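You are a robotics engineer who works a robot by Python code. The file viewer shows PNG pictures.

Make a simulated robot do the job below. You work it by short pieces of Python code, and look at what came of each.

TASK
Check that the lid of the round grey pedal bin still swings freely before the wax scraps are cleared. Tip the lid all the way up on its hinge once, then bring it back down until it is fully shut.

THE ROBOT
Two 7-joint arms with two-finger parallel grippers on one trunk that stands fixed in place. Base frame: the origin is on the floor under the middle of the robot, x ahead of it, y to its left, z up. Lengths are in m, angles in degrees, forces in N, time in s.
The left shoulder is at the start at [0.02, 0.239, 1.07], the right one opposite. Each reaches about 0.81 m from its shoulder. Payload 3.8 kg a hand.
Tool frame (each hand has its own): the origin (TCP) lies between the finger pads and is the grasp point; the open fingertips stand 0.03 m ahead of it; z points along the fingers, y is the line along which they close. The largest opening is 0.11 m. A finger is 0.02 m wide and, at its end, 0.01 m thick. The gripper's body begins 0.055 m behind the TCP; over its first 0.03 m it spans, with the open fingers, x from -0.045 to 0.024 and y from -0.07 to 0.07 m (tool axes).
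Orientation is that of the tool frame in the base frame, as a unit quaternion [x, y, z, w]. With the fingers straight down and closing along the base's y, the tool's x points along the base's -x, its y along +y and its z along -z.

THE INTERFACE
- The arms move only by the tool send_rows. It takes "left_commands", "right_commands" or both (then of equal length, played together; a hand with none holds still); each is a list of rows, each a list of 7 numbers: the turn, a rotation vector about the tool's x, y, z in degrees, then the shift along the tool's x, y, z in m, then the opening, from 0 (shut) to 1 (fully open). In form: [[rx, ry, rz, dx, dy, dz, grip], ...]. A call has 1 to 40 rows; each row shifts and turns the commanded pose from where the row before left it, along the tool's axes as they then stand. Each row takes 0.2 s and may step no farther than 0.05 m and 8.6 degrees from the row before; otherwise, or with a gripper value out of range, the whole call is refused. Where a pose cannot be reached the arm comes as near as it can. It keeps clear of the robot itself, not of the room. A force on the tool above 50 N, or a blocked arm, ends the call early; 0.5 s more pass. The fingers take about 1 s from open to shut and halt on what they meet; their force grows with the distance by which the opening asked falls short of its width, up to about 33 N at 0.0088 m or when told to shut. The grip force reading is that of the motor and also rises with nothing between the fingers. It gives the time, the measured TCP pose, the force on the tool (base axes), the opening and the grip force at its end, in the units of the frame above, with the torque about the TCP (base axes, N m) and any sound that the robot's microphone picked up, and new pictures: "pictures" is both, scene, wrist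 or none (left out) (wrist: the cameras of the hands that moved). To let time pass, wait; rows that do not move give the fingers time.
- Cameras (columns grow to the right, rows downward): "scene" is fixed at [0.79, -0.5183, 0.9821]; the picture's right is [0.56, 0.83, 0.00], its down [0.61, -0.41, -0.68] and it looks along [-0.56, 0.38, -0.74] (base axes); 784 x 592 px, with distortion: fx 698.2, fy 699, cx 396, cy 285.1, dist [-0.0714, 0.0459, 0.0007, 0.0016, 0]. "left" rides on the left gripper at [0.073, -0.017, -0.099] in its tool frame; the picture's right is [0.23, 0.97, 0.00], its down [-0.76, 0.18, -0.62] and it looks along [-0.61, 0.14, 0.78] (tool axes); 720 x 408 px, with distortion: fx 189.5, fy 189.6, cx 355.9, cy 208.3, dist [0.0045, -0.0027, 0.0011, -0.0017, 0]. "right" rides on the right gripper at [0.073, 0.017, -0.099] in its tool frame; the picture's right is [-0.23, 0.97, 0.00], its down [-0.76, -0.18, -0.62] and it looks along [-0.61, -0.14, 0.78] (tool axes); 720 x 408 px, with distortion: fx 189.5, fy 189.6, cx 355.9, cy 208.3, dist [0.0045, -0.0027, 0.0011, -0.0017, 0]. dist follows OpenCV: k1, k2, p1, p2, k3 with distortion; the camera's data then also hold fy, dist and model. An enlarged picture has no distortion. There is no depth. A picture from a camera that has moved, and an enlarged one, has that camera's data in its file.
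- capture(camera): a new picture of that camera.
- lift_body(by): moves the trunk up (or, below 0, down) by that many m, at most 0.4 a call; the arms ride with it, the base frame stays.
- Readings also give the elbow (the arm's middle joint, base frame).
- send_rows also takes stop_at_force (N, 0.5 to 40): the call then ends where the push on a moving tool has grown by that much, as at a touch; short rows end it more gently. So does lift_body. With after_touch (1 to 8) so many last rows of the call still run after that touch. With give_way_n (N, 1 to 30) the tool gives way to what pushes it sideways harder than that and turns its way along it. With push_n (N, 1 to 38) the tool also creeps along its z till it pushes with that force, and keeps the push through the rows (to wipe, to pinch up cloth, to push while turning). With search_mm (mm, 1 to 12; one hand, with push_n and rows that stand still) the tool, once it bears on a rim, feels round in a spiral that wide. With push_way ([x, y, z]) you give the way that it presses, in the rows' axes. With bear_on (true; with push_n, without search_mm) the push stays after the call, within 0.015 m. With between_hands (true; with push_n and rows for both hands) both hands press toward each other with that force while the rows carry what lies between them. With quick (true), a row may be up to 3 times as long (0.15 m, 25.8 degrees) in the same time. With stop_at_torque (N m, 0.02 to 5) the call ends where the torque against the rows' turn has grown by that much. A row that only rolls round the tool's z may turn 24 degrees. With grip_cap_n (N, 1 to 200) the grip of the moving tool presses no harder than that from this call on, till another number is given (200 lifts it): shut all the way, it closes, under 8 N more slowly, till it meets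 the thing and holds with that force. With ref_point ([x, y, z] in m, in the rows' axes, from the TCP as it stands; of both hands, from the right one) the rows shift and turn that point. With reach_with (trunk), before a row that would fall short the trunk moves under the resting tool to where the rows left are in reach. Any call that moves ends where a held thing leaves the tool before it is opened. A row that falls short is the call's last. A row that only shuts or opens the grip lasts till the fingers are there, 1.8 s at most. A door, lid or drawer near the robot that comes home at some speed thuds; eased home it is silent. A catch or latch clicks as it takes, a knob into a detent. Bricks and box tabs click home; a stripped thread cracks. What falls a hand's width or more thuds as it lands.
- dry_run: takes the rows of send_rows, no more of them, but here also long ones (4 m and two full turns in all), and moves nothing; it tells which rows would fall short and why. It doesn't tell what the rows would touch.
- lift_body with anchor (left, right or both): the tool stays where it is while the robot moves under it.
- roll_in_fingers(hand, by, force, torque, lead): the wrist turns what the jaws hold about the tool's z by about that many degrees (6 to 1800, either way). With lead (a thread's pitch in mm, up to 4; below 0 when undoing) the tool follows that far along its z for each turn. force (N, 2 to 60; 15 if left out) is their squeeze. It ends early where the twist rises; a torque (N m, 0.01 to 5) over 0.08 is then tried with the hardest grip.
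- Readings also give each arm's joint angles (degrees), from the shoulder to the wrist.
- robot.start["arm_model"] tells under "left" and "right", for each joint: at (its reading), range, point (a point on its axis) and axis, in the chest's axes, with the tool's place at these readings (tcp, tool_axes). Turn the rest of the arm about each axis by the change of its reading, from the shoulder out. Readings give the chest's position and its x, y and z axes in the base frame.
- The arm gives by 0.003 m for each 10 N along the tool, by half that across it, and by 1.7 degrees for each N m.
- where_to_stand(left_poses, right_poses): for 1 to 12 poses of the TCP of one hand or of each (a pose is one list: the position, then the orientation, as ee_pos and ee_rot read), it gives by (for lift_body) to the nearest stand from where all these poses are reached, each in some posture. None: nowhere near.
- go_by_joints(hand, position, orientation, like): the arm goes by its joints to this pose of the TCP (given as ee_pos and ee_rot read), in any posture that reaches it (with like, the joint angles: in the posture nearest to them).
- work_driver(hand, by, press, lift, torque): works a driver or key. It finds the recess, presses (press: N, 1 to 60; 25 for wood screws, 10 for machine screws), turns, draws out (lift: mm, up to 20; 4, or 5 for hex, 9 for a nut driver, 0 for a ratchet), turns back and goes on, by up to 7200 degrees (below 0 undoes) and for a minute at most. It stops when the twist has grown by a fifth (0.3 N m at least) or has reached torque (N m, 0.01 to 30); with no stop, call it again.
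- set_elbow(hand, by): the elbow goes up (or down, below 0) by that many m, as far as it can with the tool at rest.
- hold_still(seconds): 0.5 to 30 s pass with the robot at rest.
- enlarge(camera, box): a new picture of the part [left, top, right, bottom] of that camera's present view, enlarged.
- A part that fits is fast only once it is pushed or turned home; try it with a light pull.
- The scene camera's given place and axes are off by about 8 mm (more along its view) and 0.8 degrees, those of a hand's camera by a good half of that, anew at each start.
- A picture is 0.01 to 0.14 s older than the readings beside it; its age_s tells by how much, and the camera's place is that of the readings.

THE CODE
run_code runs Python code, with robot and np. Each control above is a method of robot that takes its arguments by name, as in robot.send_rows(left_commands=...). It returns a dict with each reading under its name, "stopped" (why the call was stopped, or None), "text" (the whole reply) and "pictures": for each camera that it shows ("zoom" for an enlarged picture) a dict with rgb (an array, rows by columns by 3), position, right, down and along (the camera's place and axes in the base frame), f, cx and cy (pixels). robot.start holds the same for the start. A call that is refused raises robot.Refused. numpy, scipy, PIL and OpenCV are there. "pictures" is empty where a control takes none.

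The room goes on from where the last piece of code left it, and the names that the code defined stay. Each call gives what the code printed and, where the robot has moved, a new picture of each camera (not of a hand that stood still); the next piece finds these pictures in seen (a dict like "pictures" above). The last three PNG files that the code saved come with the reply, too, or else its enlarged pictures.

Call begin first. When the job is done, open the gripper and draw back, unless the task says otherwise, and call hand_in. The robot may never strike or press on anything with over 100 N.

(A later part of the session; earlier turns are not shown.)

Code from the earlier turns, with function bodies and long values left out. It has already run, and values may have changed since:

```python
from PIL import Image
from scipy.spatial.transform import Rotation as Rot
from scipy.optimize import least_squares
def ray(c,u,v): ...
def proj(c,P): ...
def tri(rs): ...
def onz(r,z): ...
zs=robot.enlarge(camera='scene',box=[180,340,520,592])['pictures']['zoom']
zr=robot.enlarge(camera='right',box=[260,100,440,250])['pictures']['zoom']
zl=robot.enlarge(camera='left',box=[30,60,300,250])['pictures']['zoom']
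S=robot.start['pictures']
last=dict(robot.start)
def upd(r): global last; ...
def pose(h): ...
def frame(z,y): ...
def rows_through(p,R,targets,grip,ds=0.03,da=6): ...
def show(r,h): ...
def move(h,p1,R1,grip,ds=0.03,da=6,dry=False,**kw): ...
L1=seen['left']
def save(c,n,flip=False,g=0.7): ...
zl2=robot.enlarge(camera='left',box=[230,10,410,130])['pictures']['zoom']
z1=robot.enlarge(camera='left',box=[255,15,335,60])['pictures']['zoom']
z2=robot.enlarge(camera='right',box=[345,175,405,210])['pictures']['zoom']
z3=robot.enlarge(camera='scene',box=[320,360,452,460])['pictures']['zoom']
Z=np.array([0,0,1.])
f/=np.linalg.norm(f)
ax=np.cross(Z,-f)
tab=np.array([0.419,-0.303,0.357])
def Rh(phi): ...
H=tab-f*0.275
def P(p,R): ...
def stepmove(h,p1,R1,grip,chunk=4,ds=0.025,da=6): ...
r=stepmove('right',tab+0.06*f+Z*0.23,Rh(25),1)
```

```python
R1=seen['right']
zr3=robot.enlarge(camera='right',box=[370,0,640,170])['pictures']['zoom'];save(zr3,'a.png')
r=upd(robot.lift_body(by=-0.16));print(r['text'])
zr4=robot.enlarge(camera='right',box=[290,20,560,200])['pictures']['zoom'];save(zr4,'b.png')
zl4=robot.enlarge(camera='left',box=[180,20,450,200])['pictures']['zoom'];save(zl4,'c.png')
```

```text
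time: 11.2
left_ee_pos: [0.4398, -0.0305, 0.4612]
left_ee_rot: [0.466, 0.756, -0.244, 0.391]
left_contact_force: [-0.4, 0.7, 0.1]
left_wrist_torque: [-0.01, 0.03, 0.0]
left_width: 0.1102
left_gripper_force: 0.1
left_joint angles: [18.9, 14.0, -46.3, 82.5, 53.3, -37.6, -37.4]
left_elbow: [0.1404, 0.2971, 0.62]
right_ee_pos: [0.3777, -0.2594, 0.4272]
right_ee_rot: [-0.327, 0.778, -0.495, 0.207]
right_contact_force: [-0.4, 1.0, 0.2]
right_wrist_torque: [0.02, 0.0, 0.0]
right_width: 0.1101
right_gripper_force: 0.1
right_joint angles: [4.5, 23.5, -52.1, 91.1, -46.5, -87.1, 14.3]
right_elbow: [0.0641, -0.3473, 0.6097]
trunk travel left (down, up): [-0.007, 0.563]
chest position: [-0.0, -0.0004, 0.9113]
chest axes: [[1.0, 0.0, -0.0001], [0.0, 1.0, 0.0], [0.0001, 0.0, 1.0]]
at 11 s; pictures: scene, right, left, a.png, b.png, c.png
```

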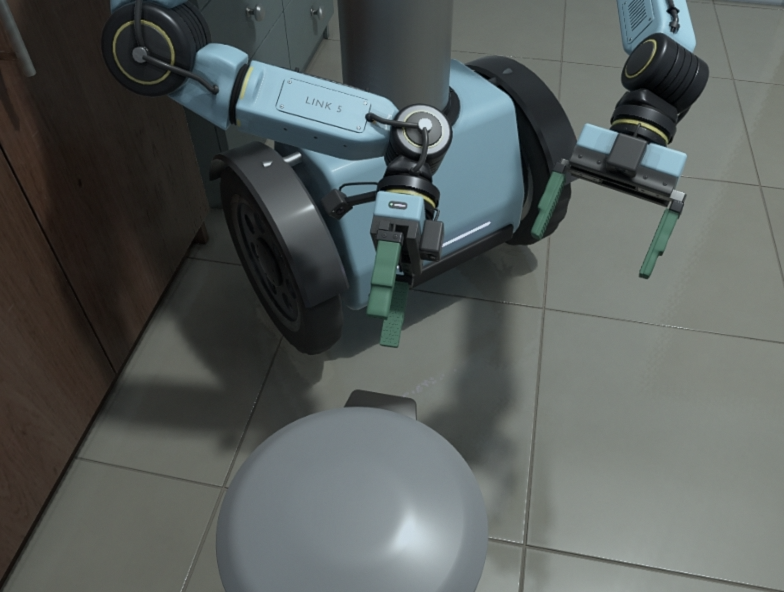

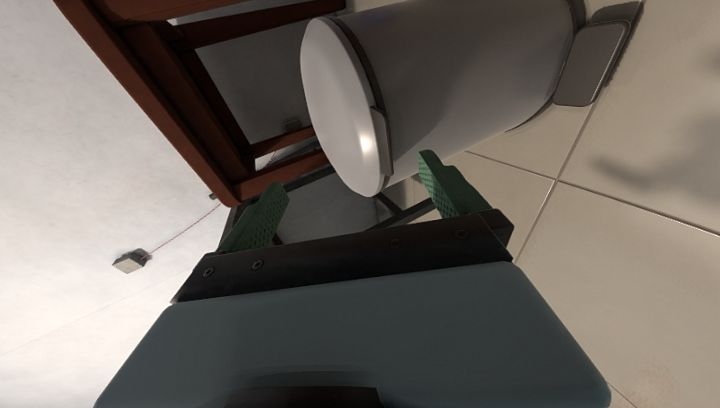

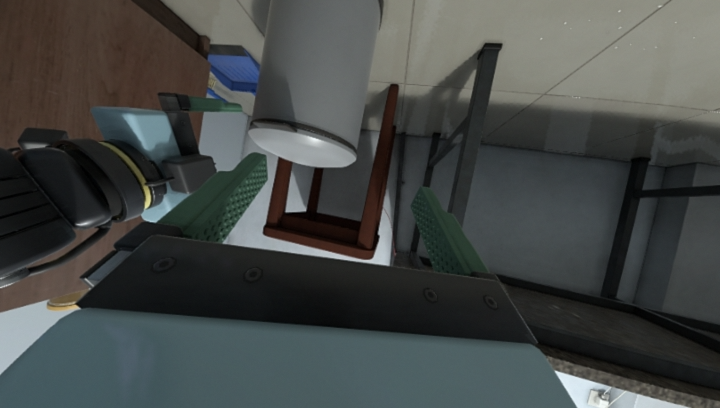

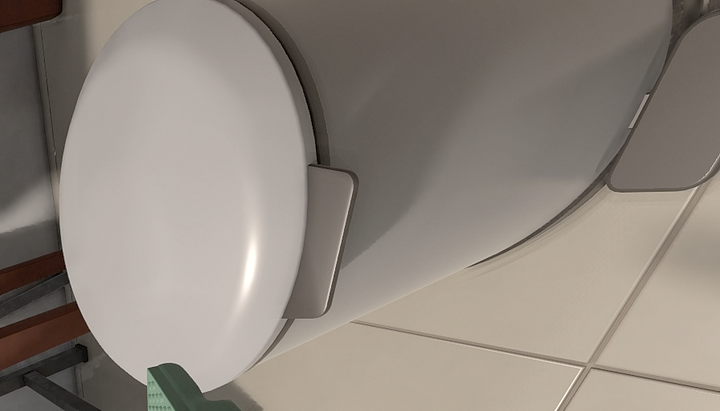

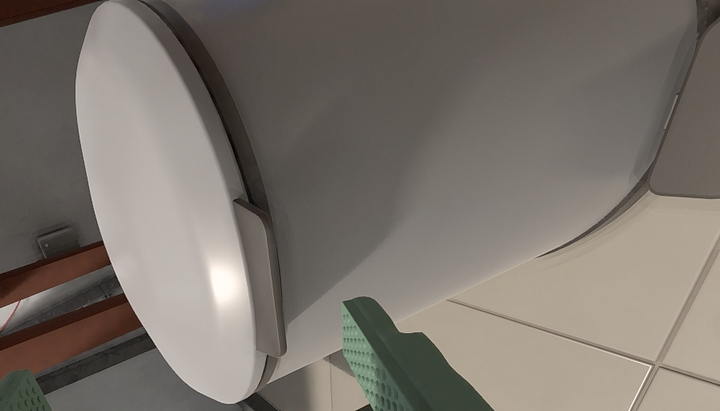

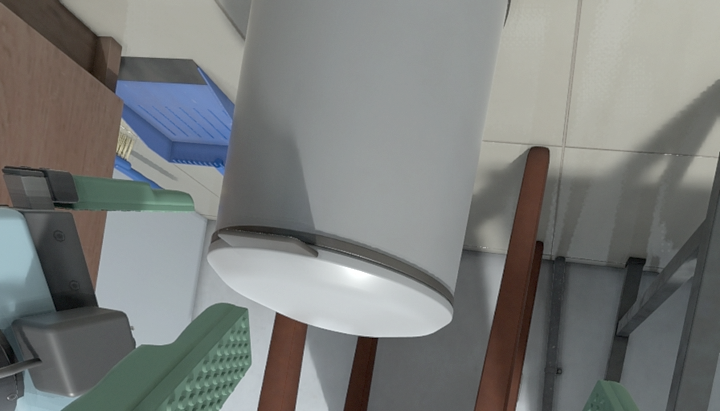

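```python
a=tri([ray(zr3,308,165),ray(zr4,234,200),ray(z2,179,212),ray(z1,162,246)]);b=tri([ray(zr3,281,318),ray(zr4,256,349),ray(z2,523,392),ray(z1,511,259)])
print(a,b)
a2=tri([ray(zr3,308,165),ray(zr4,234,200),ray(z2,179,212)]);b2=tri([ray(zr3,281,318),ray(zr4,256,349),ray(z2,523,392)]);print(a2,b2)
zt=(a2[0][2]+b2[0][2])/2
e=[onz(ray(zr3,*p),zt) for p in [(353,186),(329,300)]];print(e,(e[1]-e[0])/np.linalg.norm(e[1]-e[0]))
e=[onz(ray(z2,*p),zt) for p in [(310,137),(555,276)]];print(e,(e[1]-e[0])/np.linalg.norm(e[1]-e[0]))
for z in [zt,zt+.005]:
  for c,pp in [(zr3,[(60,200),(75,100),(110,35),(150,2),(70,280),(100,345),(240,20),(290,100),(260,355)]),(zl2,[(156,172),(175,225),(230,285),(320,337),(410,353),(490,335),(524,280),(490,210),(400,143)])]:
    pts=np.array([onz(ray(c,*p),z)[:2] for p in pp])
    s=least_squares(lambda x:np.linalg.norm(pts-x[:2],axis=1)-x[2],[.5,-.3,.1]);print(z,s.x,s.fun.round(4))
zz=np.array([0.4,-0.72,-0.55]);zz/=np.linalg.norm(zz)
Rl2=frame(zz,np.cross(zz,[0.87,0.49,0]));print(Rl2.as_matrix())
pl2=np.array([0.52,0.03,0.68])+0.19*zz;print(pl2)
move('left',pl2,Rl2,1,dry=True)
```

```text
(array([ 0.40996746, -0.34427256,  0.36343293]), [0.0074, 0.003, 0.0049, 0.0053]) (array([ 0.46400041, -0.29310349,  0.3618891 ]), [0.0073, 0.0019, 0.0047, 0.0051])
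(array([ 0.41441998, -0.34631175,  0.36105026]), [0.0049, 0.0024, 0.0065]) (array([ 0.46470094, -0.29373513,  0.36349135]), [0.0057, 0.0009, 0.006])
[array([ 0.40891356, -0.32343277,  0.36227081]), array([ 0.44462594, -0.28634192,  0.36227081])] [0.69359402 0.72036611 0.        ]
[array([ 0.39622527, -0.32255546,  0.36227081]), array([ 0.43358919, -0.28628775,  0.36227081])] [0.71755453 0.69650234 0.        ]
0.3622708076239215 [ 0.53440709 -0.40449582  0.12569019] [-0.     -0.0002 -0.0006  0.0001  0.0017 -0.0014 -0.0001  0.0004  0.0001]
0.3622708076239215 [ 0.52108368 -0.40789936  0.13117397] [-0.0039 -0.0057  0.0002  0.011  -0.0001 -0.0091 -0.0021  0.0037  0.006 ]
0.3672708076239215 [ 0.52884114 -0.40130172  0.12317467] [-0.     -0.0002 -0.0005  0.0001  0.0017 -0.0014 -0.0001  0.0004  0.0001]
0.3672708076239215 [ 0.51810914 -0.39845732  0.12859312] [-0.0038 -0.0056  0.0002  0.0108 -0.0001 -0.0089 -0.0021  0.0036  0.0059]
[[ 0.87327856  0.27252349  0.40387561]
 [ 0.48721381 -0.48386823 -0.72697609]
 [-0.00269548  0.83162641 -0.55532896]]
[ 0.59673637 -0.10812546  0.5744875 ]
every row is in reach
at 11 s; pictures: scene
```

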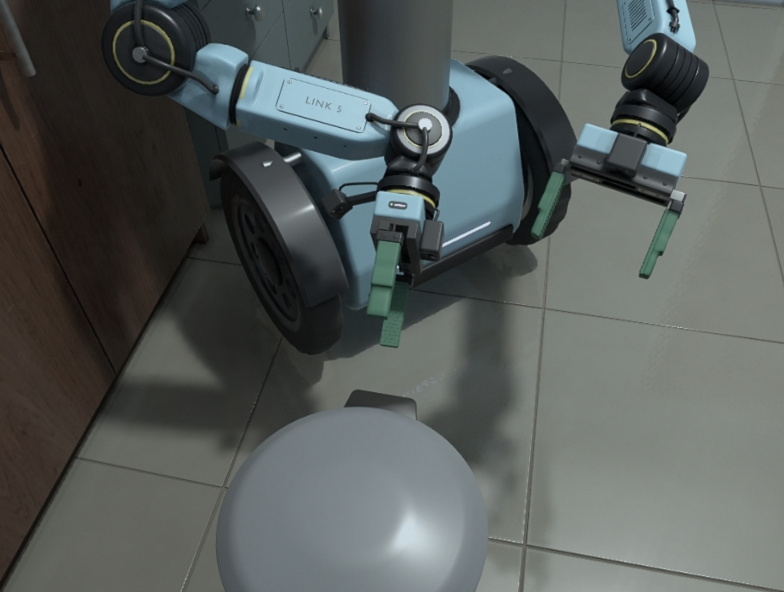

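```python
r=move('left',pl2,Rl2,1)
zl5=robot.enlarge(camera='left',box=[200,20,500,230])['pictures']['zoom'];save(zl5,'a.png')
```

```text
time: 14.8
left_ee_pos: [0.5955, -0.1088, 0.5738]
left_ee_rot: [0.854, 0.222, 0.121, 0.454]
left_contact_force: [-0.4, 0.1, 0.5]
left_wrist_torque: [0.03, 0.01, 0.01]
left_width: 0.1102
left_gripper_force: 0.0
left_joint angles: [54.4, 0.5, -64.6, 49.7, 75.5, -31.5, -124.0]
left_elbow: [0.2913, 0.2173, 0.7343]
right_ee_pos: [0.3777, -0.2592, 0.4268]
right_ee_rot: [-0.327, 0.778, -0.495, 0.207]
right_contact_force: [0.0, -0.1, 0.1]
right_wrist_torque: [0.0, 0.01, 0.01]
right_width: 0.1101
right_gripper_force: 0.1
right_joint angles: [4.5, 23.4, -52.1, 91.0, -46.5, -87.0, 14.3]
right_elbow: [0.0601, -0.3428, 0.6078]
left joints allow a turn about the tool's z of: [50.0, -290.0]
trunk travel left (down, up): [-0.007, 0.563]
chest position: [-0.0, -0.0005, 0.9112]
chest axes: [[1.0, 0.0, 0.0], [0.0, 1.0, 0.0001], [0.0, -0.0001, 1.0]]
at 15 s; pictures: scene, left, a.png
```

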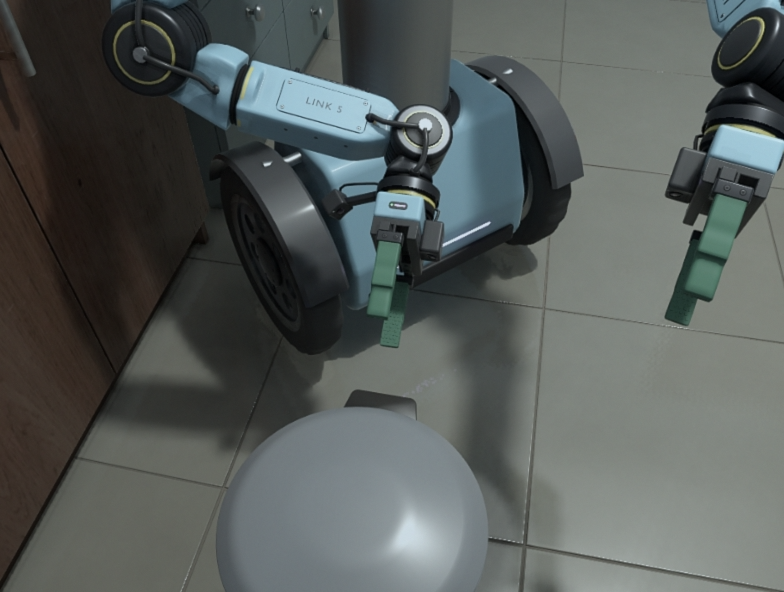

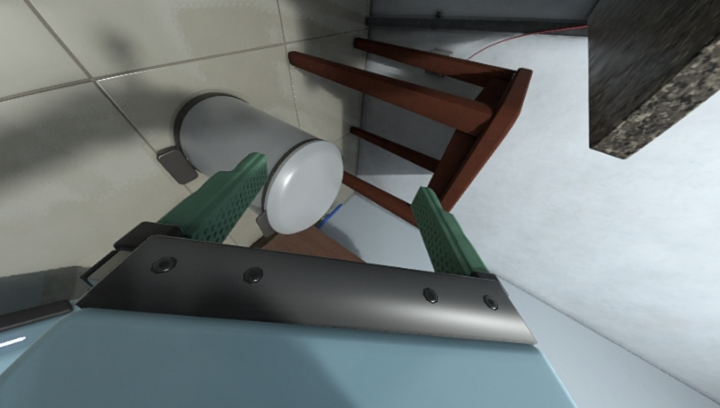

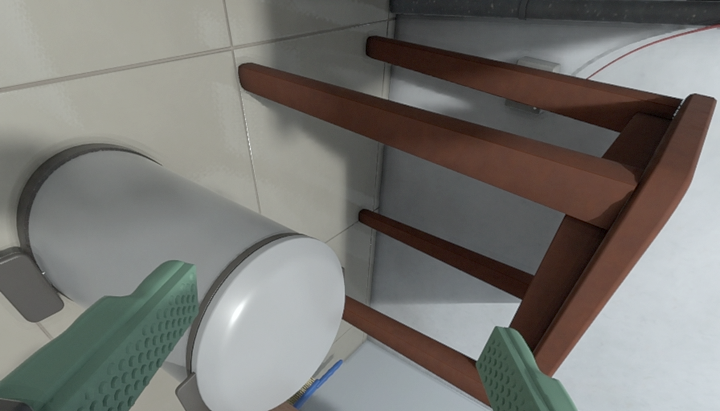

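```python
Rl3=Rot.from_rotvec([0,0,np.radians(-22)])*Rl2
pl3=np.array([0.53,0.03,0.68])+Rl3.apply([0,0,.19])
r=move('left',pl3,Rl3,1)
def rot90(c,n,g=0.75):
    im=(c['rgb']/255.)**g*255
    Image.fromarray(np.rot90(im,1).astype(np.uint8)).save(n)
zl6=robot.enlarge(camera='left',box=[230,50,500,230])['pictures']['zoom'];save(zl6,'a.png')
```

```text
time: 16.0
left_ee_pos: [0.5507, -0.1262, 0.5755]
left_ee_rot: [0.879, 0.053, 0.026, 0.474]
left_contact_force: [-0.3, -0.7, 0.1]
left_wrist_torque: [-0.01, 0.02, 0.01]
left_width: 0.1102
left_gripper_force: 0.0
left_joint angles: [54.2, -2.5, -58.4, 43.9, 93.6, -49.4, -156.8]
left_elbow: [0.2894, 0.1997, 0.7348]
right_ee_pos: [0.3777, -0.2592, 0.4268]
right_ee_rot: [-0.328, 0.778, -0.495, 0.207]
right_contact_force: [0.1, 0.1, -0.9]
right_wrist_torque: [0.0, 0.01, 0.0]
right_width: 0.1101
right_gripper_force: 0.0
right_joint angles: [4.5, 23.4, -52.2, 91.0, -46.5, -87.0, 14.3]
right_elbow: [0.0601, -0.3428, 0.6078]
left joints allow a turn about the tool's z of: [10.0, -330.0]
trunk travel left (down, up): [-0.007, 0.563]
chest position: [-0.0, -0.0003, 0.9112]
chest axes: [[1.0, 0.0, 0.0], [0.0, 1.0, -0.0001], [0.0, 0.0001, 1.0]]
at 16 s; pictures: scene, left, a.png
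```

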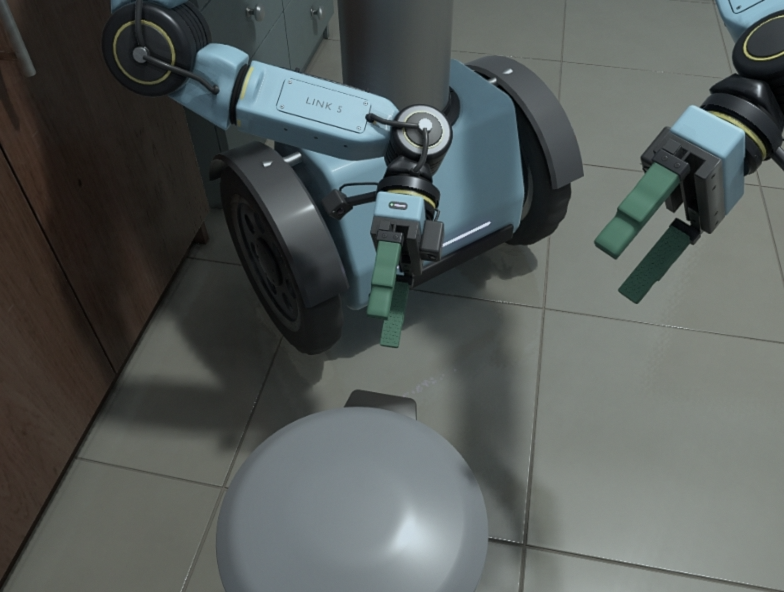

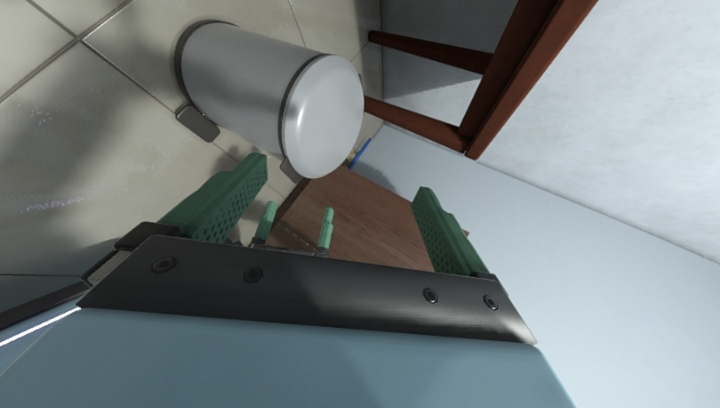

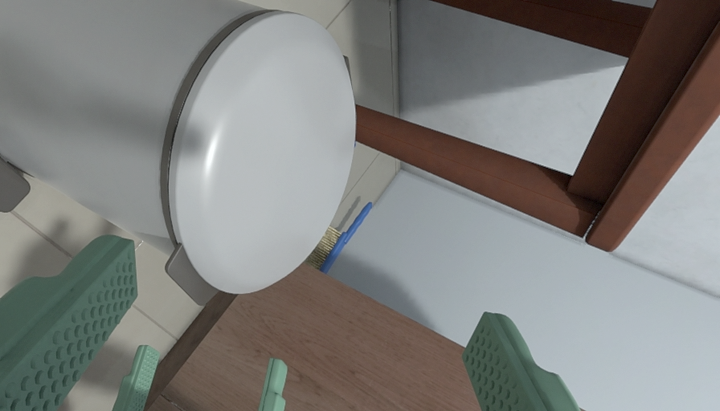

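```python
tab=np.array([0.422,-0.304,0.0])
def W(s,z): return tab-f*s+Z*z
def sz(p): return np.array([-(p-tab)@f,p[2],(p-tab)@ax])
def tcp_for(s,z,phi,g):
    R=Rh(phi);return W(s,z)-R.apply([0,g/2,0.03]),R
def tipnow():
    p,R=pose('right');g=last['right_width']
    zz=R.apply([0,0,1]);return sz(p+R.apply([0,g/2,0.03])).round(4),sz(p+R.apply([0,-g/2,0.03])).round(4),round(float(np.degrees(np.arcsin(-zz[2]))),1)
Hs,Hz=0.278,0.357
def arc(th,rad,off=0):
    t=np.radians(th);return Hs-rad*np.cos(t)+off*np.sin(t),Hz+rad*np.sin(t)+off*np.cos(t)
g=0.04
tg=[tcp_for(-0.015,0.343,15,g),tcp_for(0.013,0.343,15,g)]
for th,phi,rad in [(10,15,.26),(30,22,.25),(45,30,.245),(60,40,.245),(75,48,.245),(90,55,.245),(95,55,.245),(100,55,.245),(105,55,.245),(110,55,.245)]:
    tg.append(tcp_for(*arc(th,rad),phi,g))
rows=rows_through(*pose('right'),tg,g/.11,ds=0.2,da=30);print(len(rows))
print(robot.dry_run(right_commands=rows)['text'])
r=move('right',*tcp_for(-0.015,0.343,15,g),g/.11,ds=0.012,da=3)
print(tipnow())
zr5=robot.enlarge(camera='right',box=[280,90,460,220])['pictures']['zoom'];save(zr5,'a.png')
zl7=robot.enlarge(camera='left',box=[250,130,360,220])['pictures']['zoom'];save(zl7,'b.png')
zs2=robot.enlarge(camera='scene',box=[310,320,460,440])['pictures']['zoom'];save(zs2,'c.png')
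```

```text
12
right hand would fall short: row 12 (row 12: the arm is stretched; short by 0.019 m and 0.0 degrees; no clear posture reaches the last pose from here; with reach_with the robot looks for a place from which the rows are in reach)
time: 17.6
left_ee_pos: [0.5508, -0.1266, 0.5759]
left_ee_rot: [0.88, 0.054, 0.027, 0.472]
left_contact_force: [0.2, 0.0, 0.0]
left_wrist_torque: [-0.05, 0.02, 0.02]
left_width: 0.1102
left_gripper_force: 0.0
left_joint angles: [54.3, -2.5, -58.4, 43.9, 93.5, -49.3, -156.5]
left_elbow: [0.2885, 0.199, 0.7338]
right_ee_pos: [0.3935, -0.2771, 0.3697]
right_ee_rot: [-0.306, 0.73, -0.564, 0.234]
right_contact_force: [-1.0, -0.1, -0.5]
right_wrist_torque: [0.02, 0.0, 0.01]
right_width: 0.0396
right_gripper_force: 0.1
right_joint angles: [9.1, 16.5, -55.5, 64.5, -58.0, -81.4, 31.1]
right_elbow: [0.0867, -0.3066, 0.6006]
right joints allow a turn about the tool's z of: [140.0, -240.0]
trunk travel left (down, up): [-0.007, 0.563]
chest position: [-0.0, -0.0004, 0.9112]
chest axes: [[1.0, 0.0, 0.0], [0.0, 1.0, 0.0], [0.0, 0.0, 1.0]]
(array([-0.0152,  0.3429, -0.001 ]), array([-0.0051,  0.3812, -0.0009]), 14.7)
at 18 s; pictures: scene, right, a.png, b.png, c.png
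```

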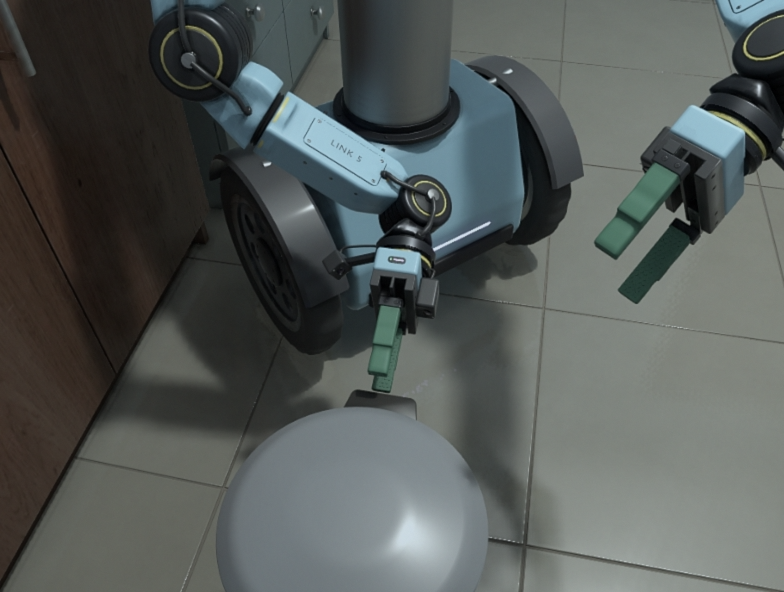

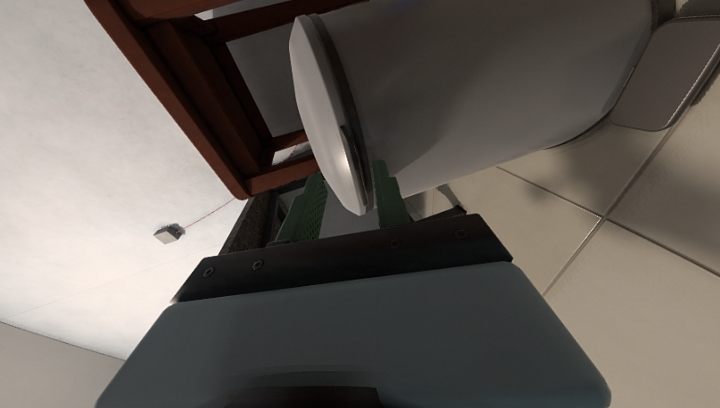

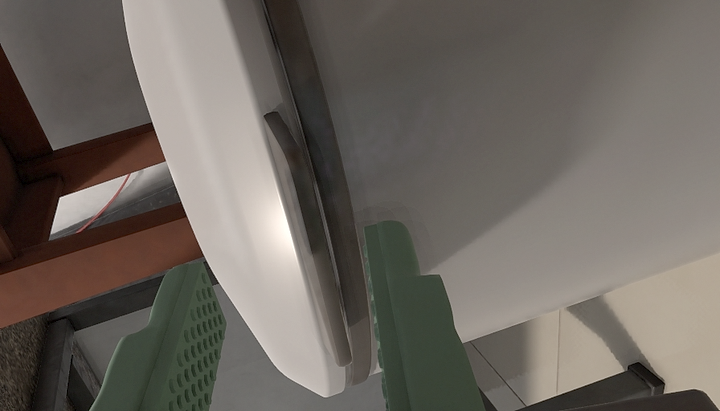

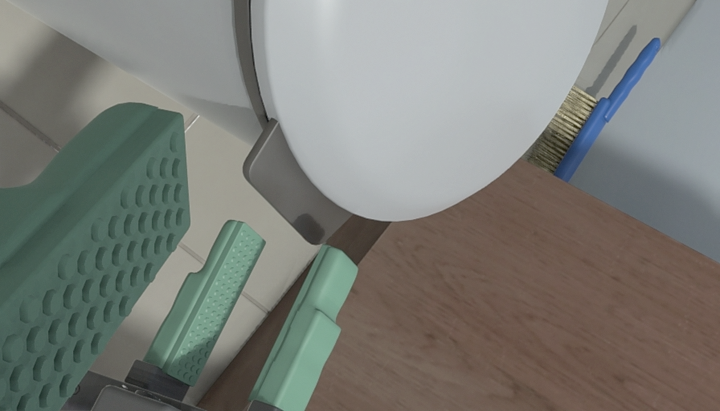

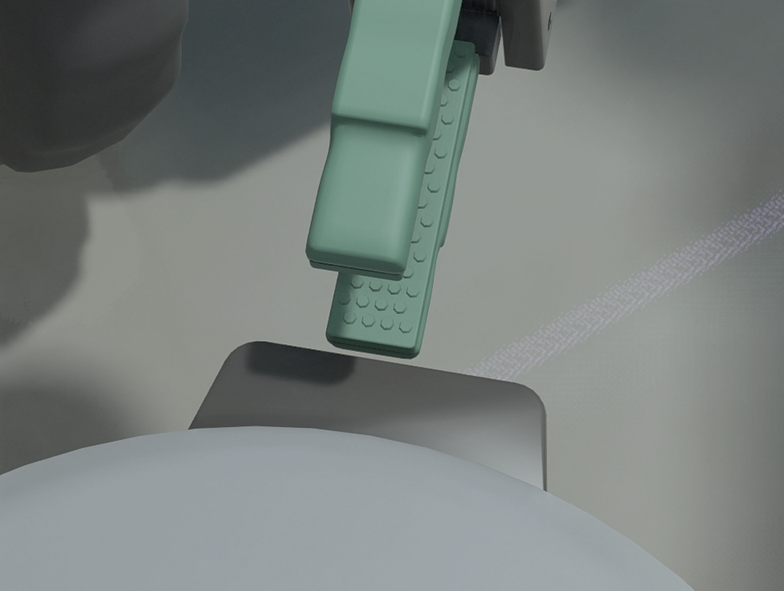

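```python
for nm,a,b in [('lower tip L',(420,349),(245,222)),('lower tip R',(328,336),(266,241)),('tab L corner',(538,391),(247,171)),('tab R corner',(238,346),(319,244)),('root L',(546,490),(279,123))]:
    p,e=tri([ray(zs2,*a),ray(zl7,*b)]);print(nm,sz(p).round(4),e)
p,R=pose('right')
for x in(-.01,.01):
    q=p+R.apply([x,.02,.03]);print(sz(q),proj(zs2,q),proj(zl7,q),proj(zr5,q))
for a,b in [((234,200),(265,115)),((256,349),(338,367))]:
    print(sz(tri([ray(zr4,*a),ray(zr5,*b)])[0]))
```

```text
lower tip L [-0.021   0.3346  0.0153] [0.0061, 0.0061]
lower tip R [-0.0211  0.3331 -0.0058] [0.0056, 0.0056]
tab L corner [-0.0068  0.3453  0.0448] [0.0051, 0.0051]
tab R corner [-0.0065  0.3451 -0.0227] [0.0052, 0.0052]
root L [0.0175 0.3459 0.05  ] [0.006, 0.006]
[-0.01522679  0.34270472  0.00901879] [[376.99922085 319.76449362]] [[269.96379981 213.29685182]] [[405.69694318 305.47701024]]
[-0.0152539   0.34277532 -0.01098107] [[289.85565614 305.71742904]] [[290.9751592  233.90532341]] [[394.06575589 232.87197665]]
[ 0.02912829  0.3591927  -0.0324447 ]
[0.0239497  0.35986135 0.04438891]
at 18 s; pictures: none, as the robot has not moved
```

```python
def go(targets,g,ds=0.006,da=2,**kw):
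    rows=rows_through(*pose('right'),[tcp_for(s,z,phi,g) for s,z,phi in targets],g/.11,ds,da)
    r=upd(robot.send_rows(right_commands=rows,**kw))
    extra=[l for l in r['text'].split('\n') if not l.startswith(('left_','right_','chest','trunk','right joints'))]
    print(len(rows),r['stopped'],extra,'F',r['right_contact_force'],'T',r['right_wrist_torque'],tipnow(),r['right_elbow'])
    return r
def look(lb=[250,40,480,230],rb=[270,80,480,230]):
    global zR,zL
    zR=robot.enlarge(camera='right',box=rb)['pictures']['zoom'];save(zR,'a.png')
    zL=robot.enlarge(camera='left',box=lb)['pictures']['zoom'];save(zL,'b.png')
r=go([(-0.008,0.340,15),(0.014,0.340,15)],g,ds=0.004,stop_at_force=3)
look([250,120,360,210],[280,90,460,220])
```

```text
8 None ['time: 19.6'] F [-0.1, 0.0, 0.0] T [0.01, -0.03, 0.0] (array([ 0.0154,  0.3412, -0.001 ]), array([ 0.0256,  0.3795, -0.0013]), 14.8) [0.1021, -0.3108, 0.6026]
at 20 s; pictures: scene, right, a.png, b.png
```

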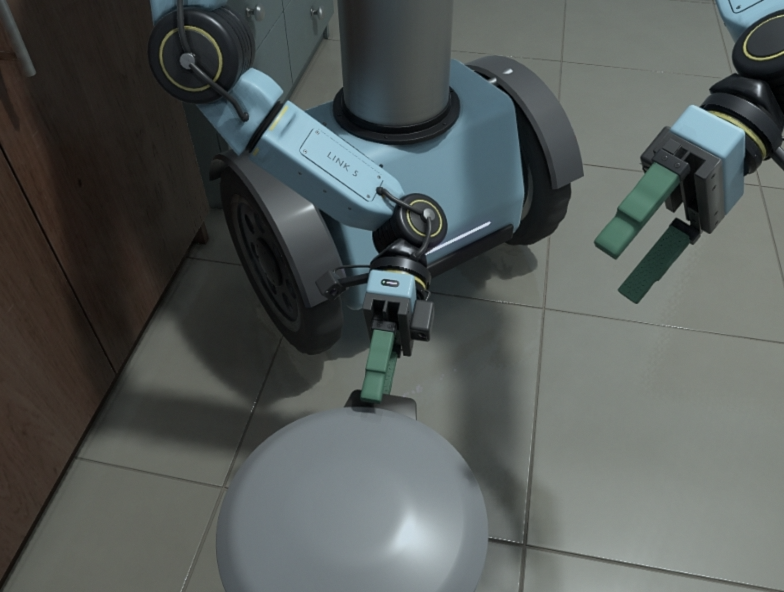

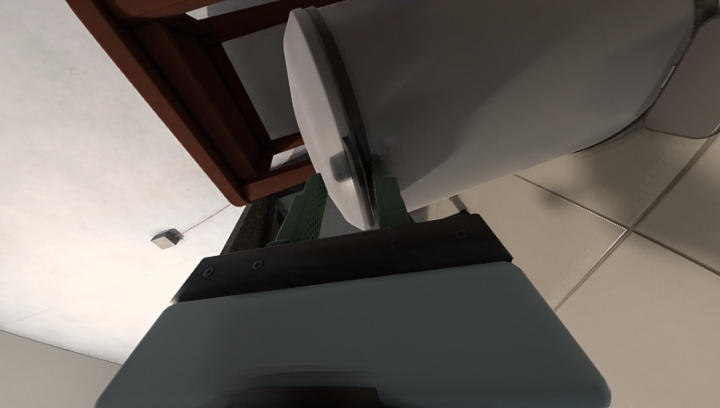

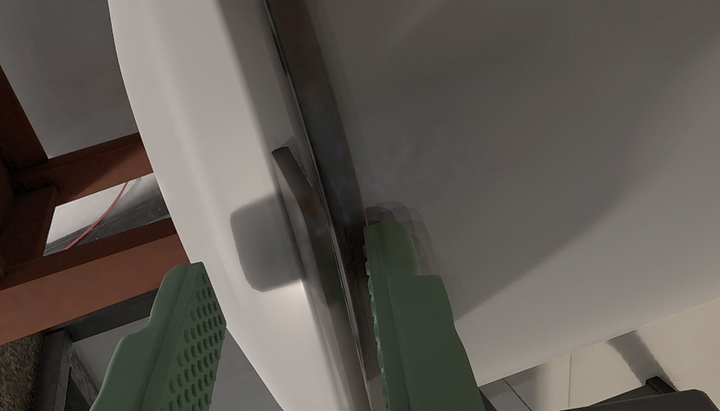

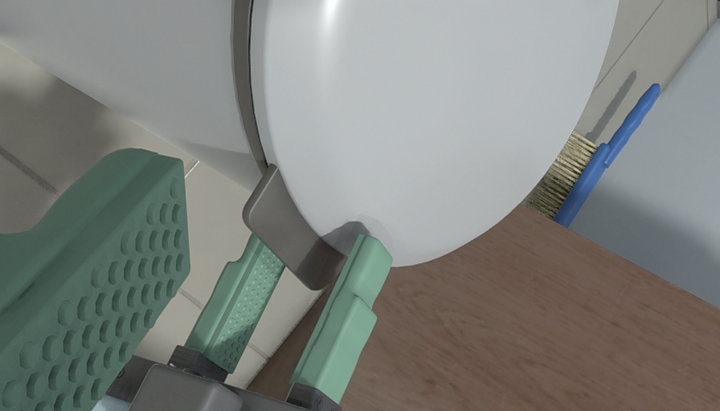

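```python
r=go([(0.014,0.37,15),(0.019,0.40,15)],g,ds=0.004,stop_at_force=8)
r=upd(robot.hold_still(seconds=1));print(r['right_contact_force'],r['right_wrist_torque'])
look([250,60,430,210],[260,70,460,220])
```

```text
16 None ['time: 23.3'] F [-1.4, 1.1, -1.3] T [0.05, 0.0, 0.0] (array([1.660e-02, 3.982e-01, 2.000e-04]), array([2.680e-02, 4.366e-01, 4.000e-04]), 14.9) [0.0861, -0.3416, 0.6115]
[-0.5, 0.2, -1.0] [0.02, 0.02, -0.01]
at 24 s; pictures: scene, right, a.png, b.png
```

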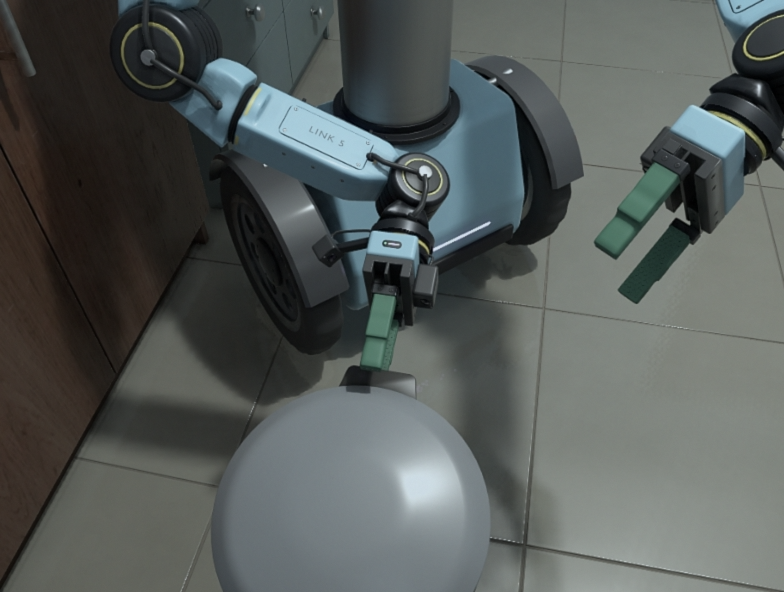

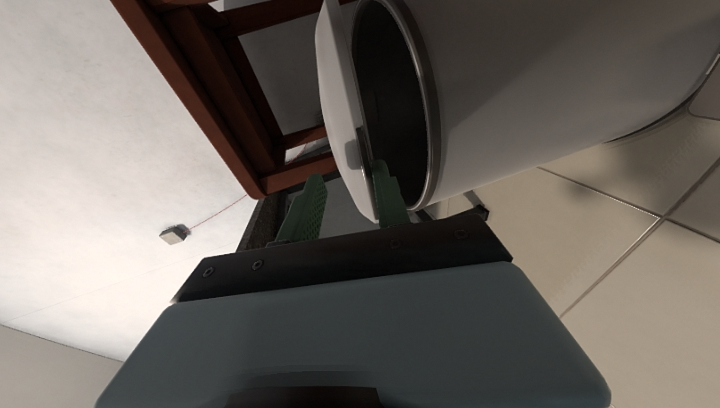

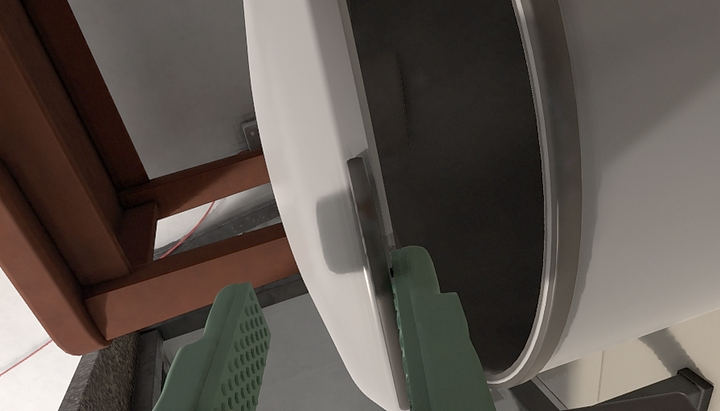

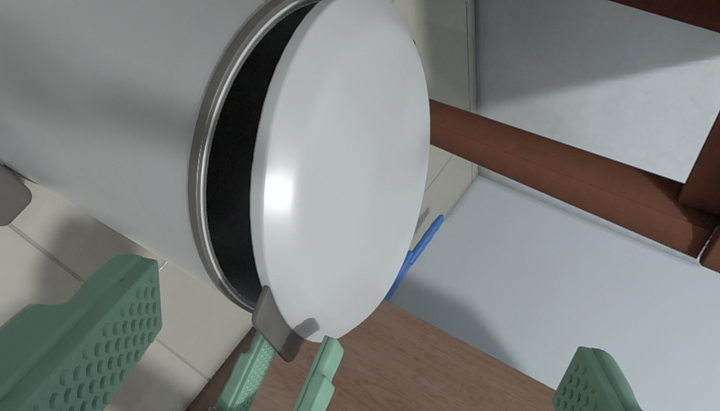

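```python
r=go([(0.027,0.438,33)],g,ds=0.005,da=2.5,stop_at_force=6)
r=go([(0.043,0.423,36)],g,ds=0.004,da=2,stop_at_force=4)
r=upd(robot.hold_still(seconds=1));print(r['right_contact_force'],r['right_wrist_torque'])
look([250,40,450,210],[260,70,460,220])
```

```text
11 None ['time: 26.9'] F [-0.7, 1.1, -0.1] T [0.04, 0.05, -0.01] (array([0.0274, 0.4378, 0.0011]), array([0.0492, 0.471 , 0.0011]), 33.3) [0.0908, -0.385, 0.6295]
6 stopped in row 4 (right hand): the force on the tool changed by as much as was asked; the commanded pose now lies on the row's line, as far along as the tool got ['time: 28.2', "stopped in row 4 (right hand): the force on the tool changed by as much as was asked; the commanded pose now lies on the row's line, as far along as the tool got"] F [0.6, 0.2, -0.7] T [-0.01, 0.02, -0.01] (array([3.360e-02, 4.331e-01, 2.000e-04]), array([0.0561, 0.4658, 0.    ]), 34.5) [0.0899, -0.387, 0.6323]
[-0.1, 0.0, -2.0] [-0.02, 0.01, -0.02]
at 29 s; pictures: scene, right, a.png, b.png
```

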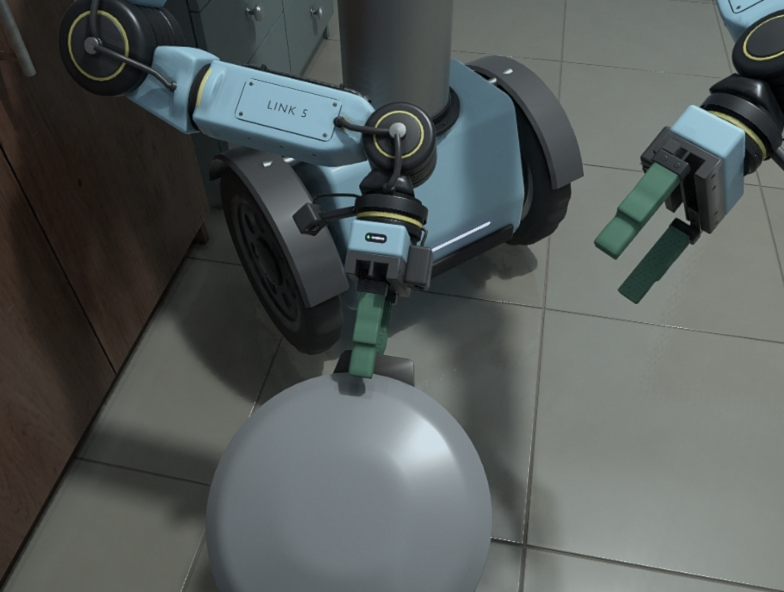

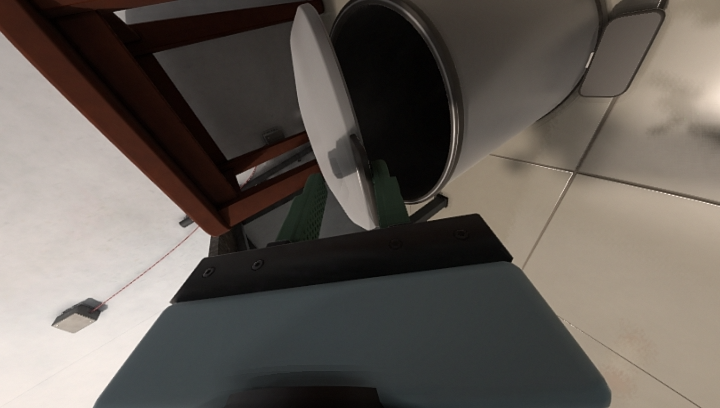

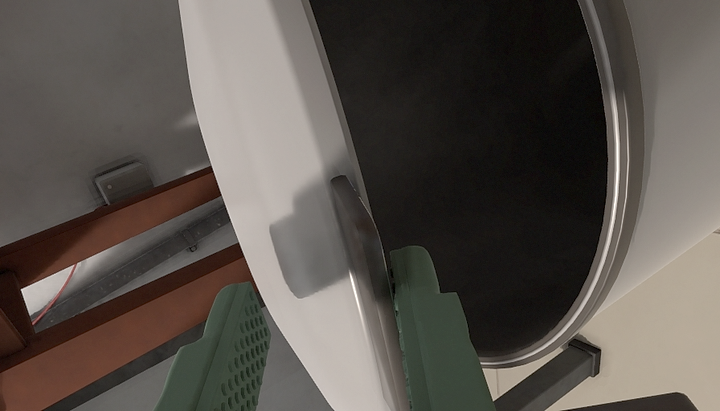

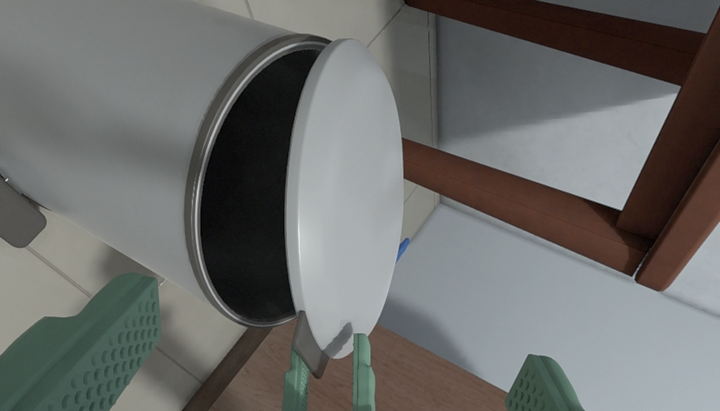

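```python
look([300,160,380,215],[335,125,405,195])
zS=robot.enlarge(camera='scene',box=[300,320,440,420])['pictures']['zoom'];save(zS,'c.png')
```

```text
at 29 s; pictures: a.png, b.png, c.png
```

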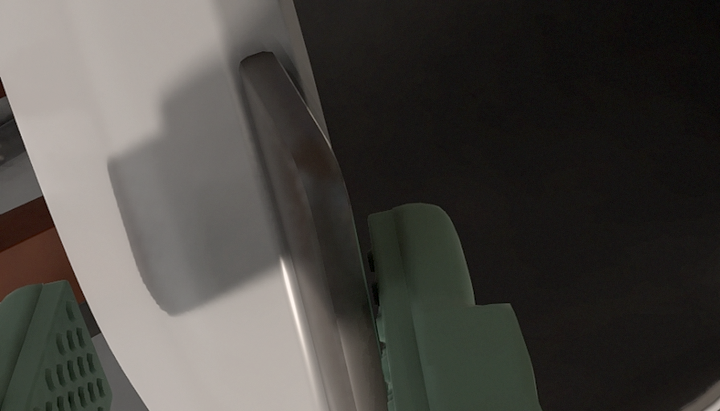

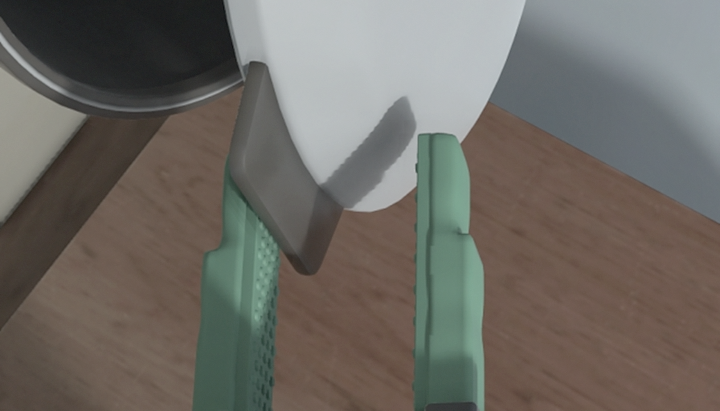

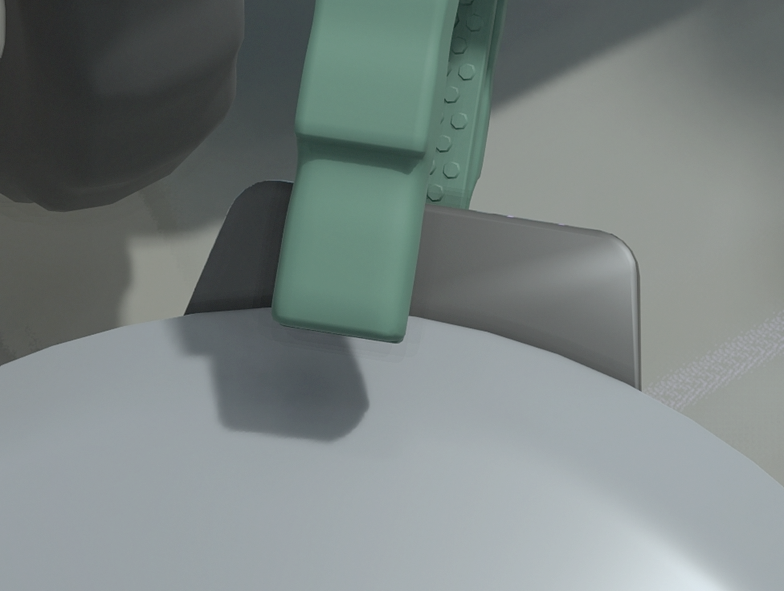

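```python
r=go([(*arc(th,rad),phi) for th,rad,phi in [(22,.256,35),(28,.255,37),(34,.255,39),(40,.254,42)]],g,ds=0.005,da=2,stop_at_force=5)
r=upd(robot.hold_still(seconds=1));print(r['right_contact_force'],r['right_wrist_torque'])
look([260,30,480,200],[290,10,520,220])
```

```text
23 None ['time: 34.3'] F [-1.4, 0.3, -1.0] T [0.01, 0.03, 0.0] (array([ 8.400e-02,  5.215e-01, -2.000e-04]), array([ 1.105e-01,  5.510e-01, -1.000e-04]), 42.0) [0.1247, -0.417, 0.6585]
[-0.6, 0.3, -0.2] [0.02, 0.01, -0.02]
at 35 s; pictures: scene, right, a.png, b.png
```

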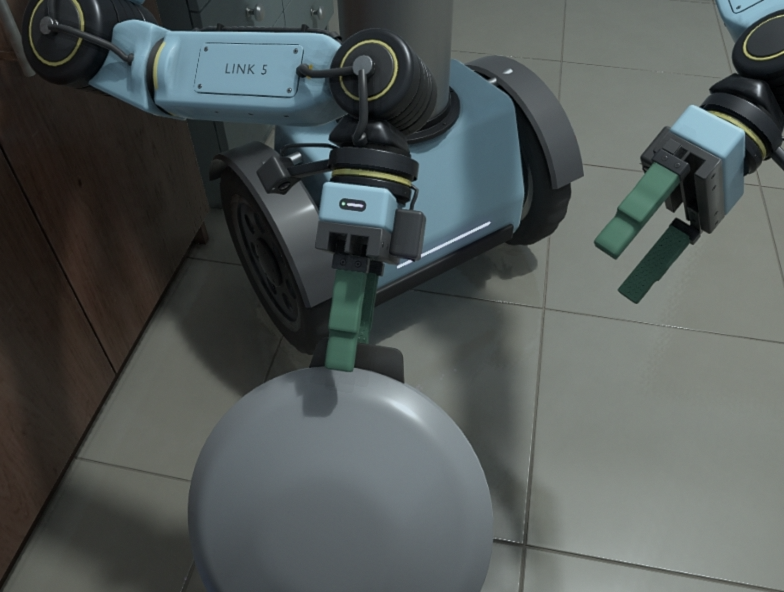

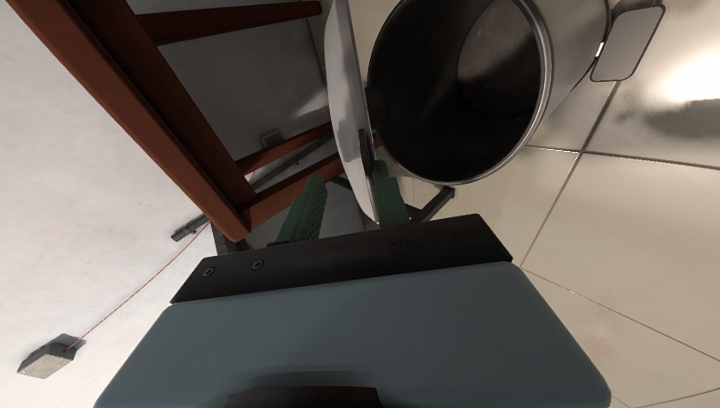

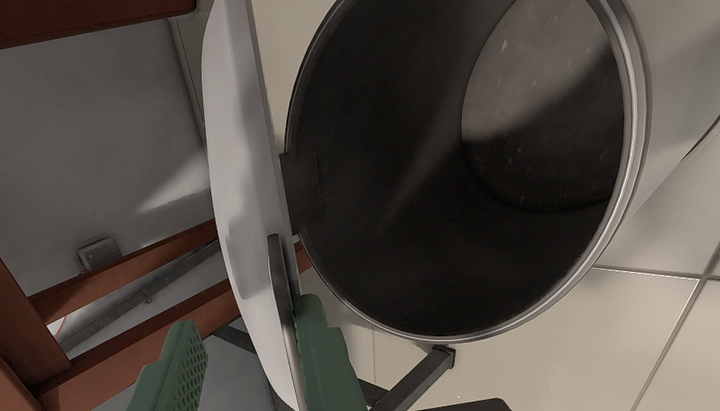

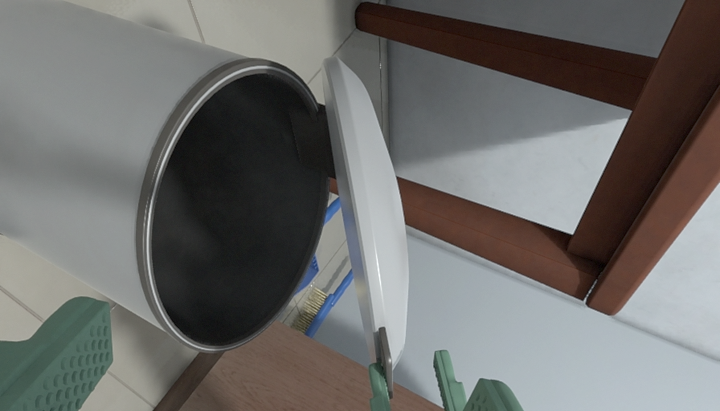

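```python
zL40=robot.enlarge(camera='left',box=[350,150,440,215])['pictures']['zoom'];save(zL40,'a.png')
zH=robot.enlarge(camera='left',box=[320,50,400,120])['pictures']['zoom'];save(zH,'b.png',g=0.5)
zS40=robot.enlarge(camera='scene',box=[290,310,430,410])['pictures']['zoom'];save(zS40,'c.png')
```

```text
at 35 s; pictures: a.png, b.png, c.png
```

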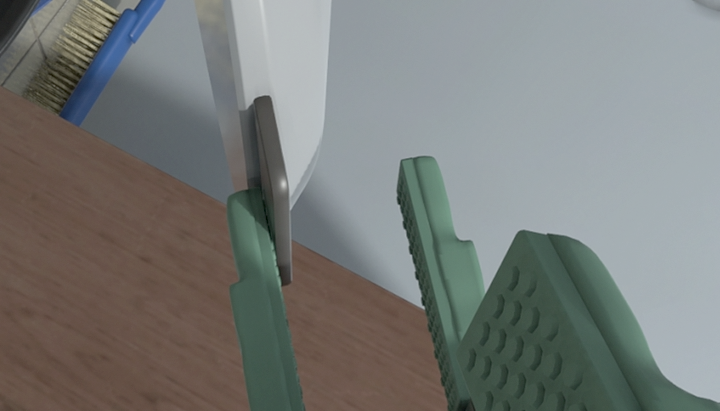

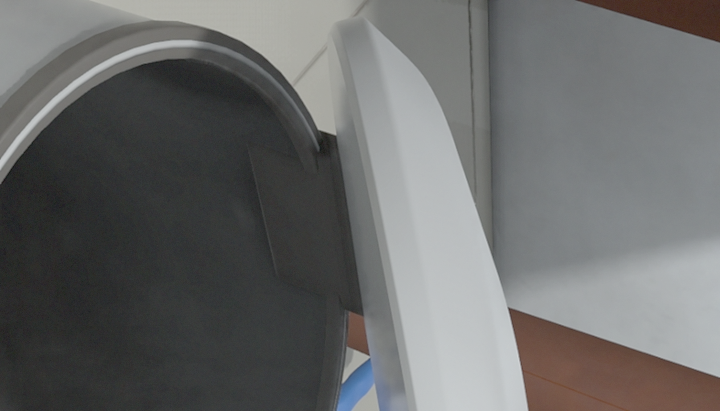

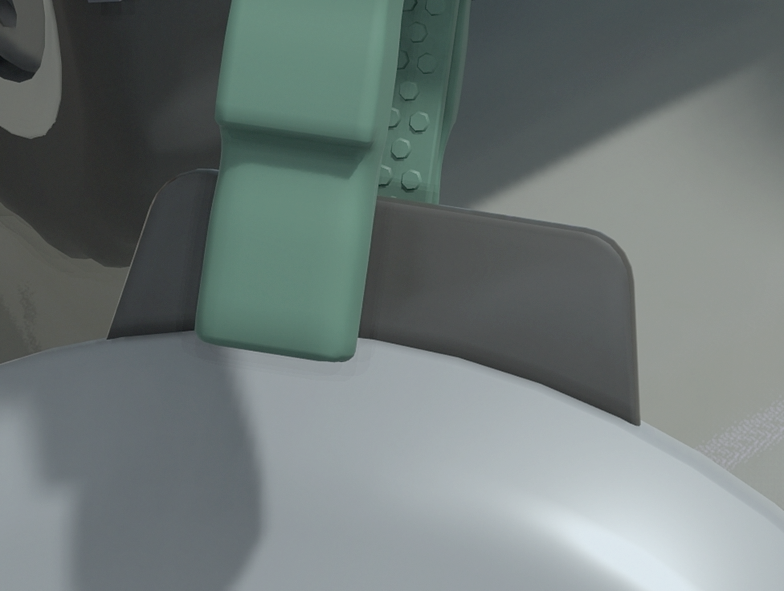

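```python
for nm,a,b in [('upper tip L outer',(354,356),(434,158)),('tab L corner',(622,247),(286,186)),('tab R corner',(170,181),(291,281)),('root L',(639,425),(269,97))]:
    p,e=tri([ray(zS40,*a),ray(zL40,*b)]);print(nm,sz(p).round(4),e)
def onax(r,a):
    o,d=r;return sz(o+d*(a-(o-tab)@ax)/(d@ax)).round(4)
print('left only: lower tip',onax(ray(zL40,252,189),.01),'upper tip',onax(ray(zL40,403,160),.01),tipnow())
print('tab L corner',onax(ray(zL40,286,186),.036),'R corner',onax(ray(zL40,291,281),-.03),'root',onax(ray(zL40,269,97),.042))
print('closed: lower tip',onax(ray(zl7,245,222),.01),'L corner',onax(ray(zl7,247,171),.036),'R corner',onax(ray(zl7,319,244),-.03),'root',onax(ray(zl7,279,123),.042))
print('hinge block',onax(ray(zH,318,132),.035),onax(ray(zH,345,308),-.025),onax(ray(zH,250,147),.035),onax(ray(zH,276,276),-.025))
```

```text
upper tip L outer [0.1111 0.5508 0.0142] [0.0041, 0.0041]
tab L corner [0.0688 0.5276 0.0436] [0.004, 0.004]
tab R corner [ 0.0699  0.5274 -0.024 ] [0.0032, 0.0032]
root L [0.0875 0.5108 0.0492] [0.0045, 0.0045]
left only: lower tip [0.0742 0.5123 0.01  ] upper tip [0.1045 0.5454 0.01  ] (array([ 8.410e-02,  5.214e-01, -2.000e-04]), array([ 1.107e-01,  5.509e-01, -1.000e-04]), 42.0)
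tab L corner [0.0687 0.5281 0.036 ] R corner [ 0.0694  0.5282 -0.03  ] root [0.0869 0.5113 0.042 ]
closed: lower tip [-0.0249  0.3359  0.01  ] L corner [-0.0091  0.3423  0.036 ] R corner [-0.0094  0.3444 -0.03  ] root [0.0147 0.3444 0.042 ]
hinge block [0.2646 0.3249 0.035 ] [ 0.247   0.3392 -0.025 ] [0.2472 0.3043 0.035 ] [ 0.2492  0.3003 -0.025 ]
at 35 s; pictures: none, as the robot has not moved
```

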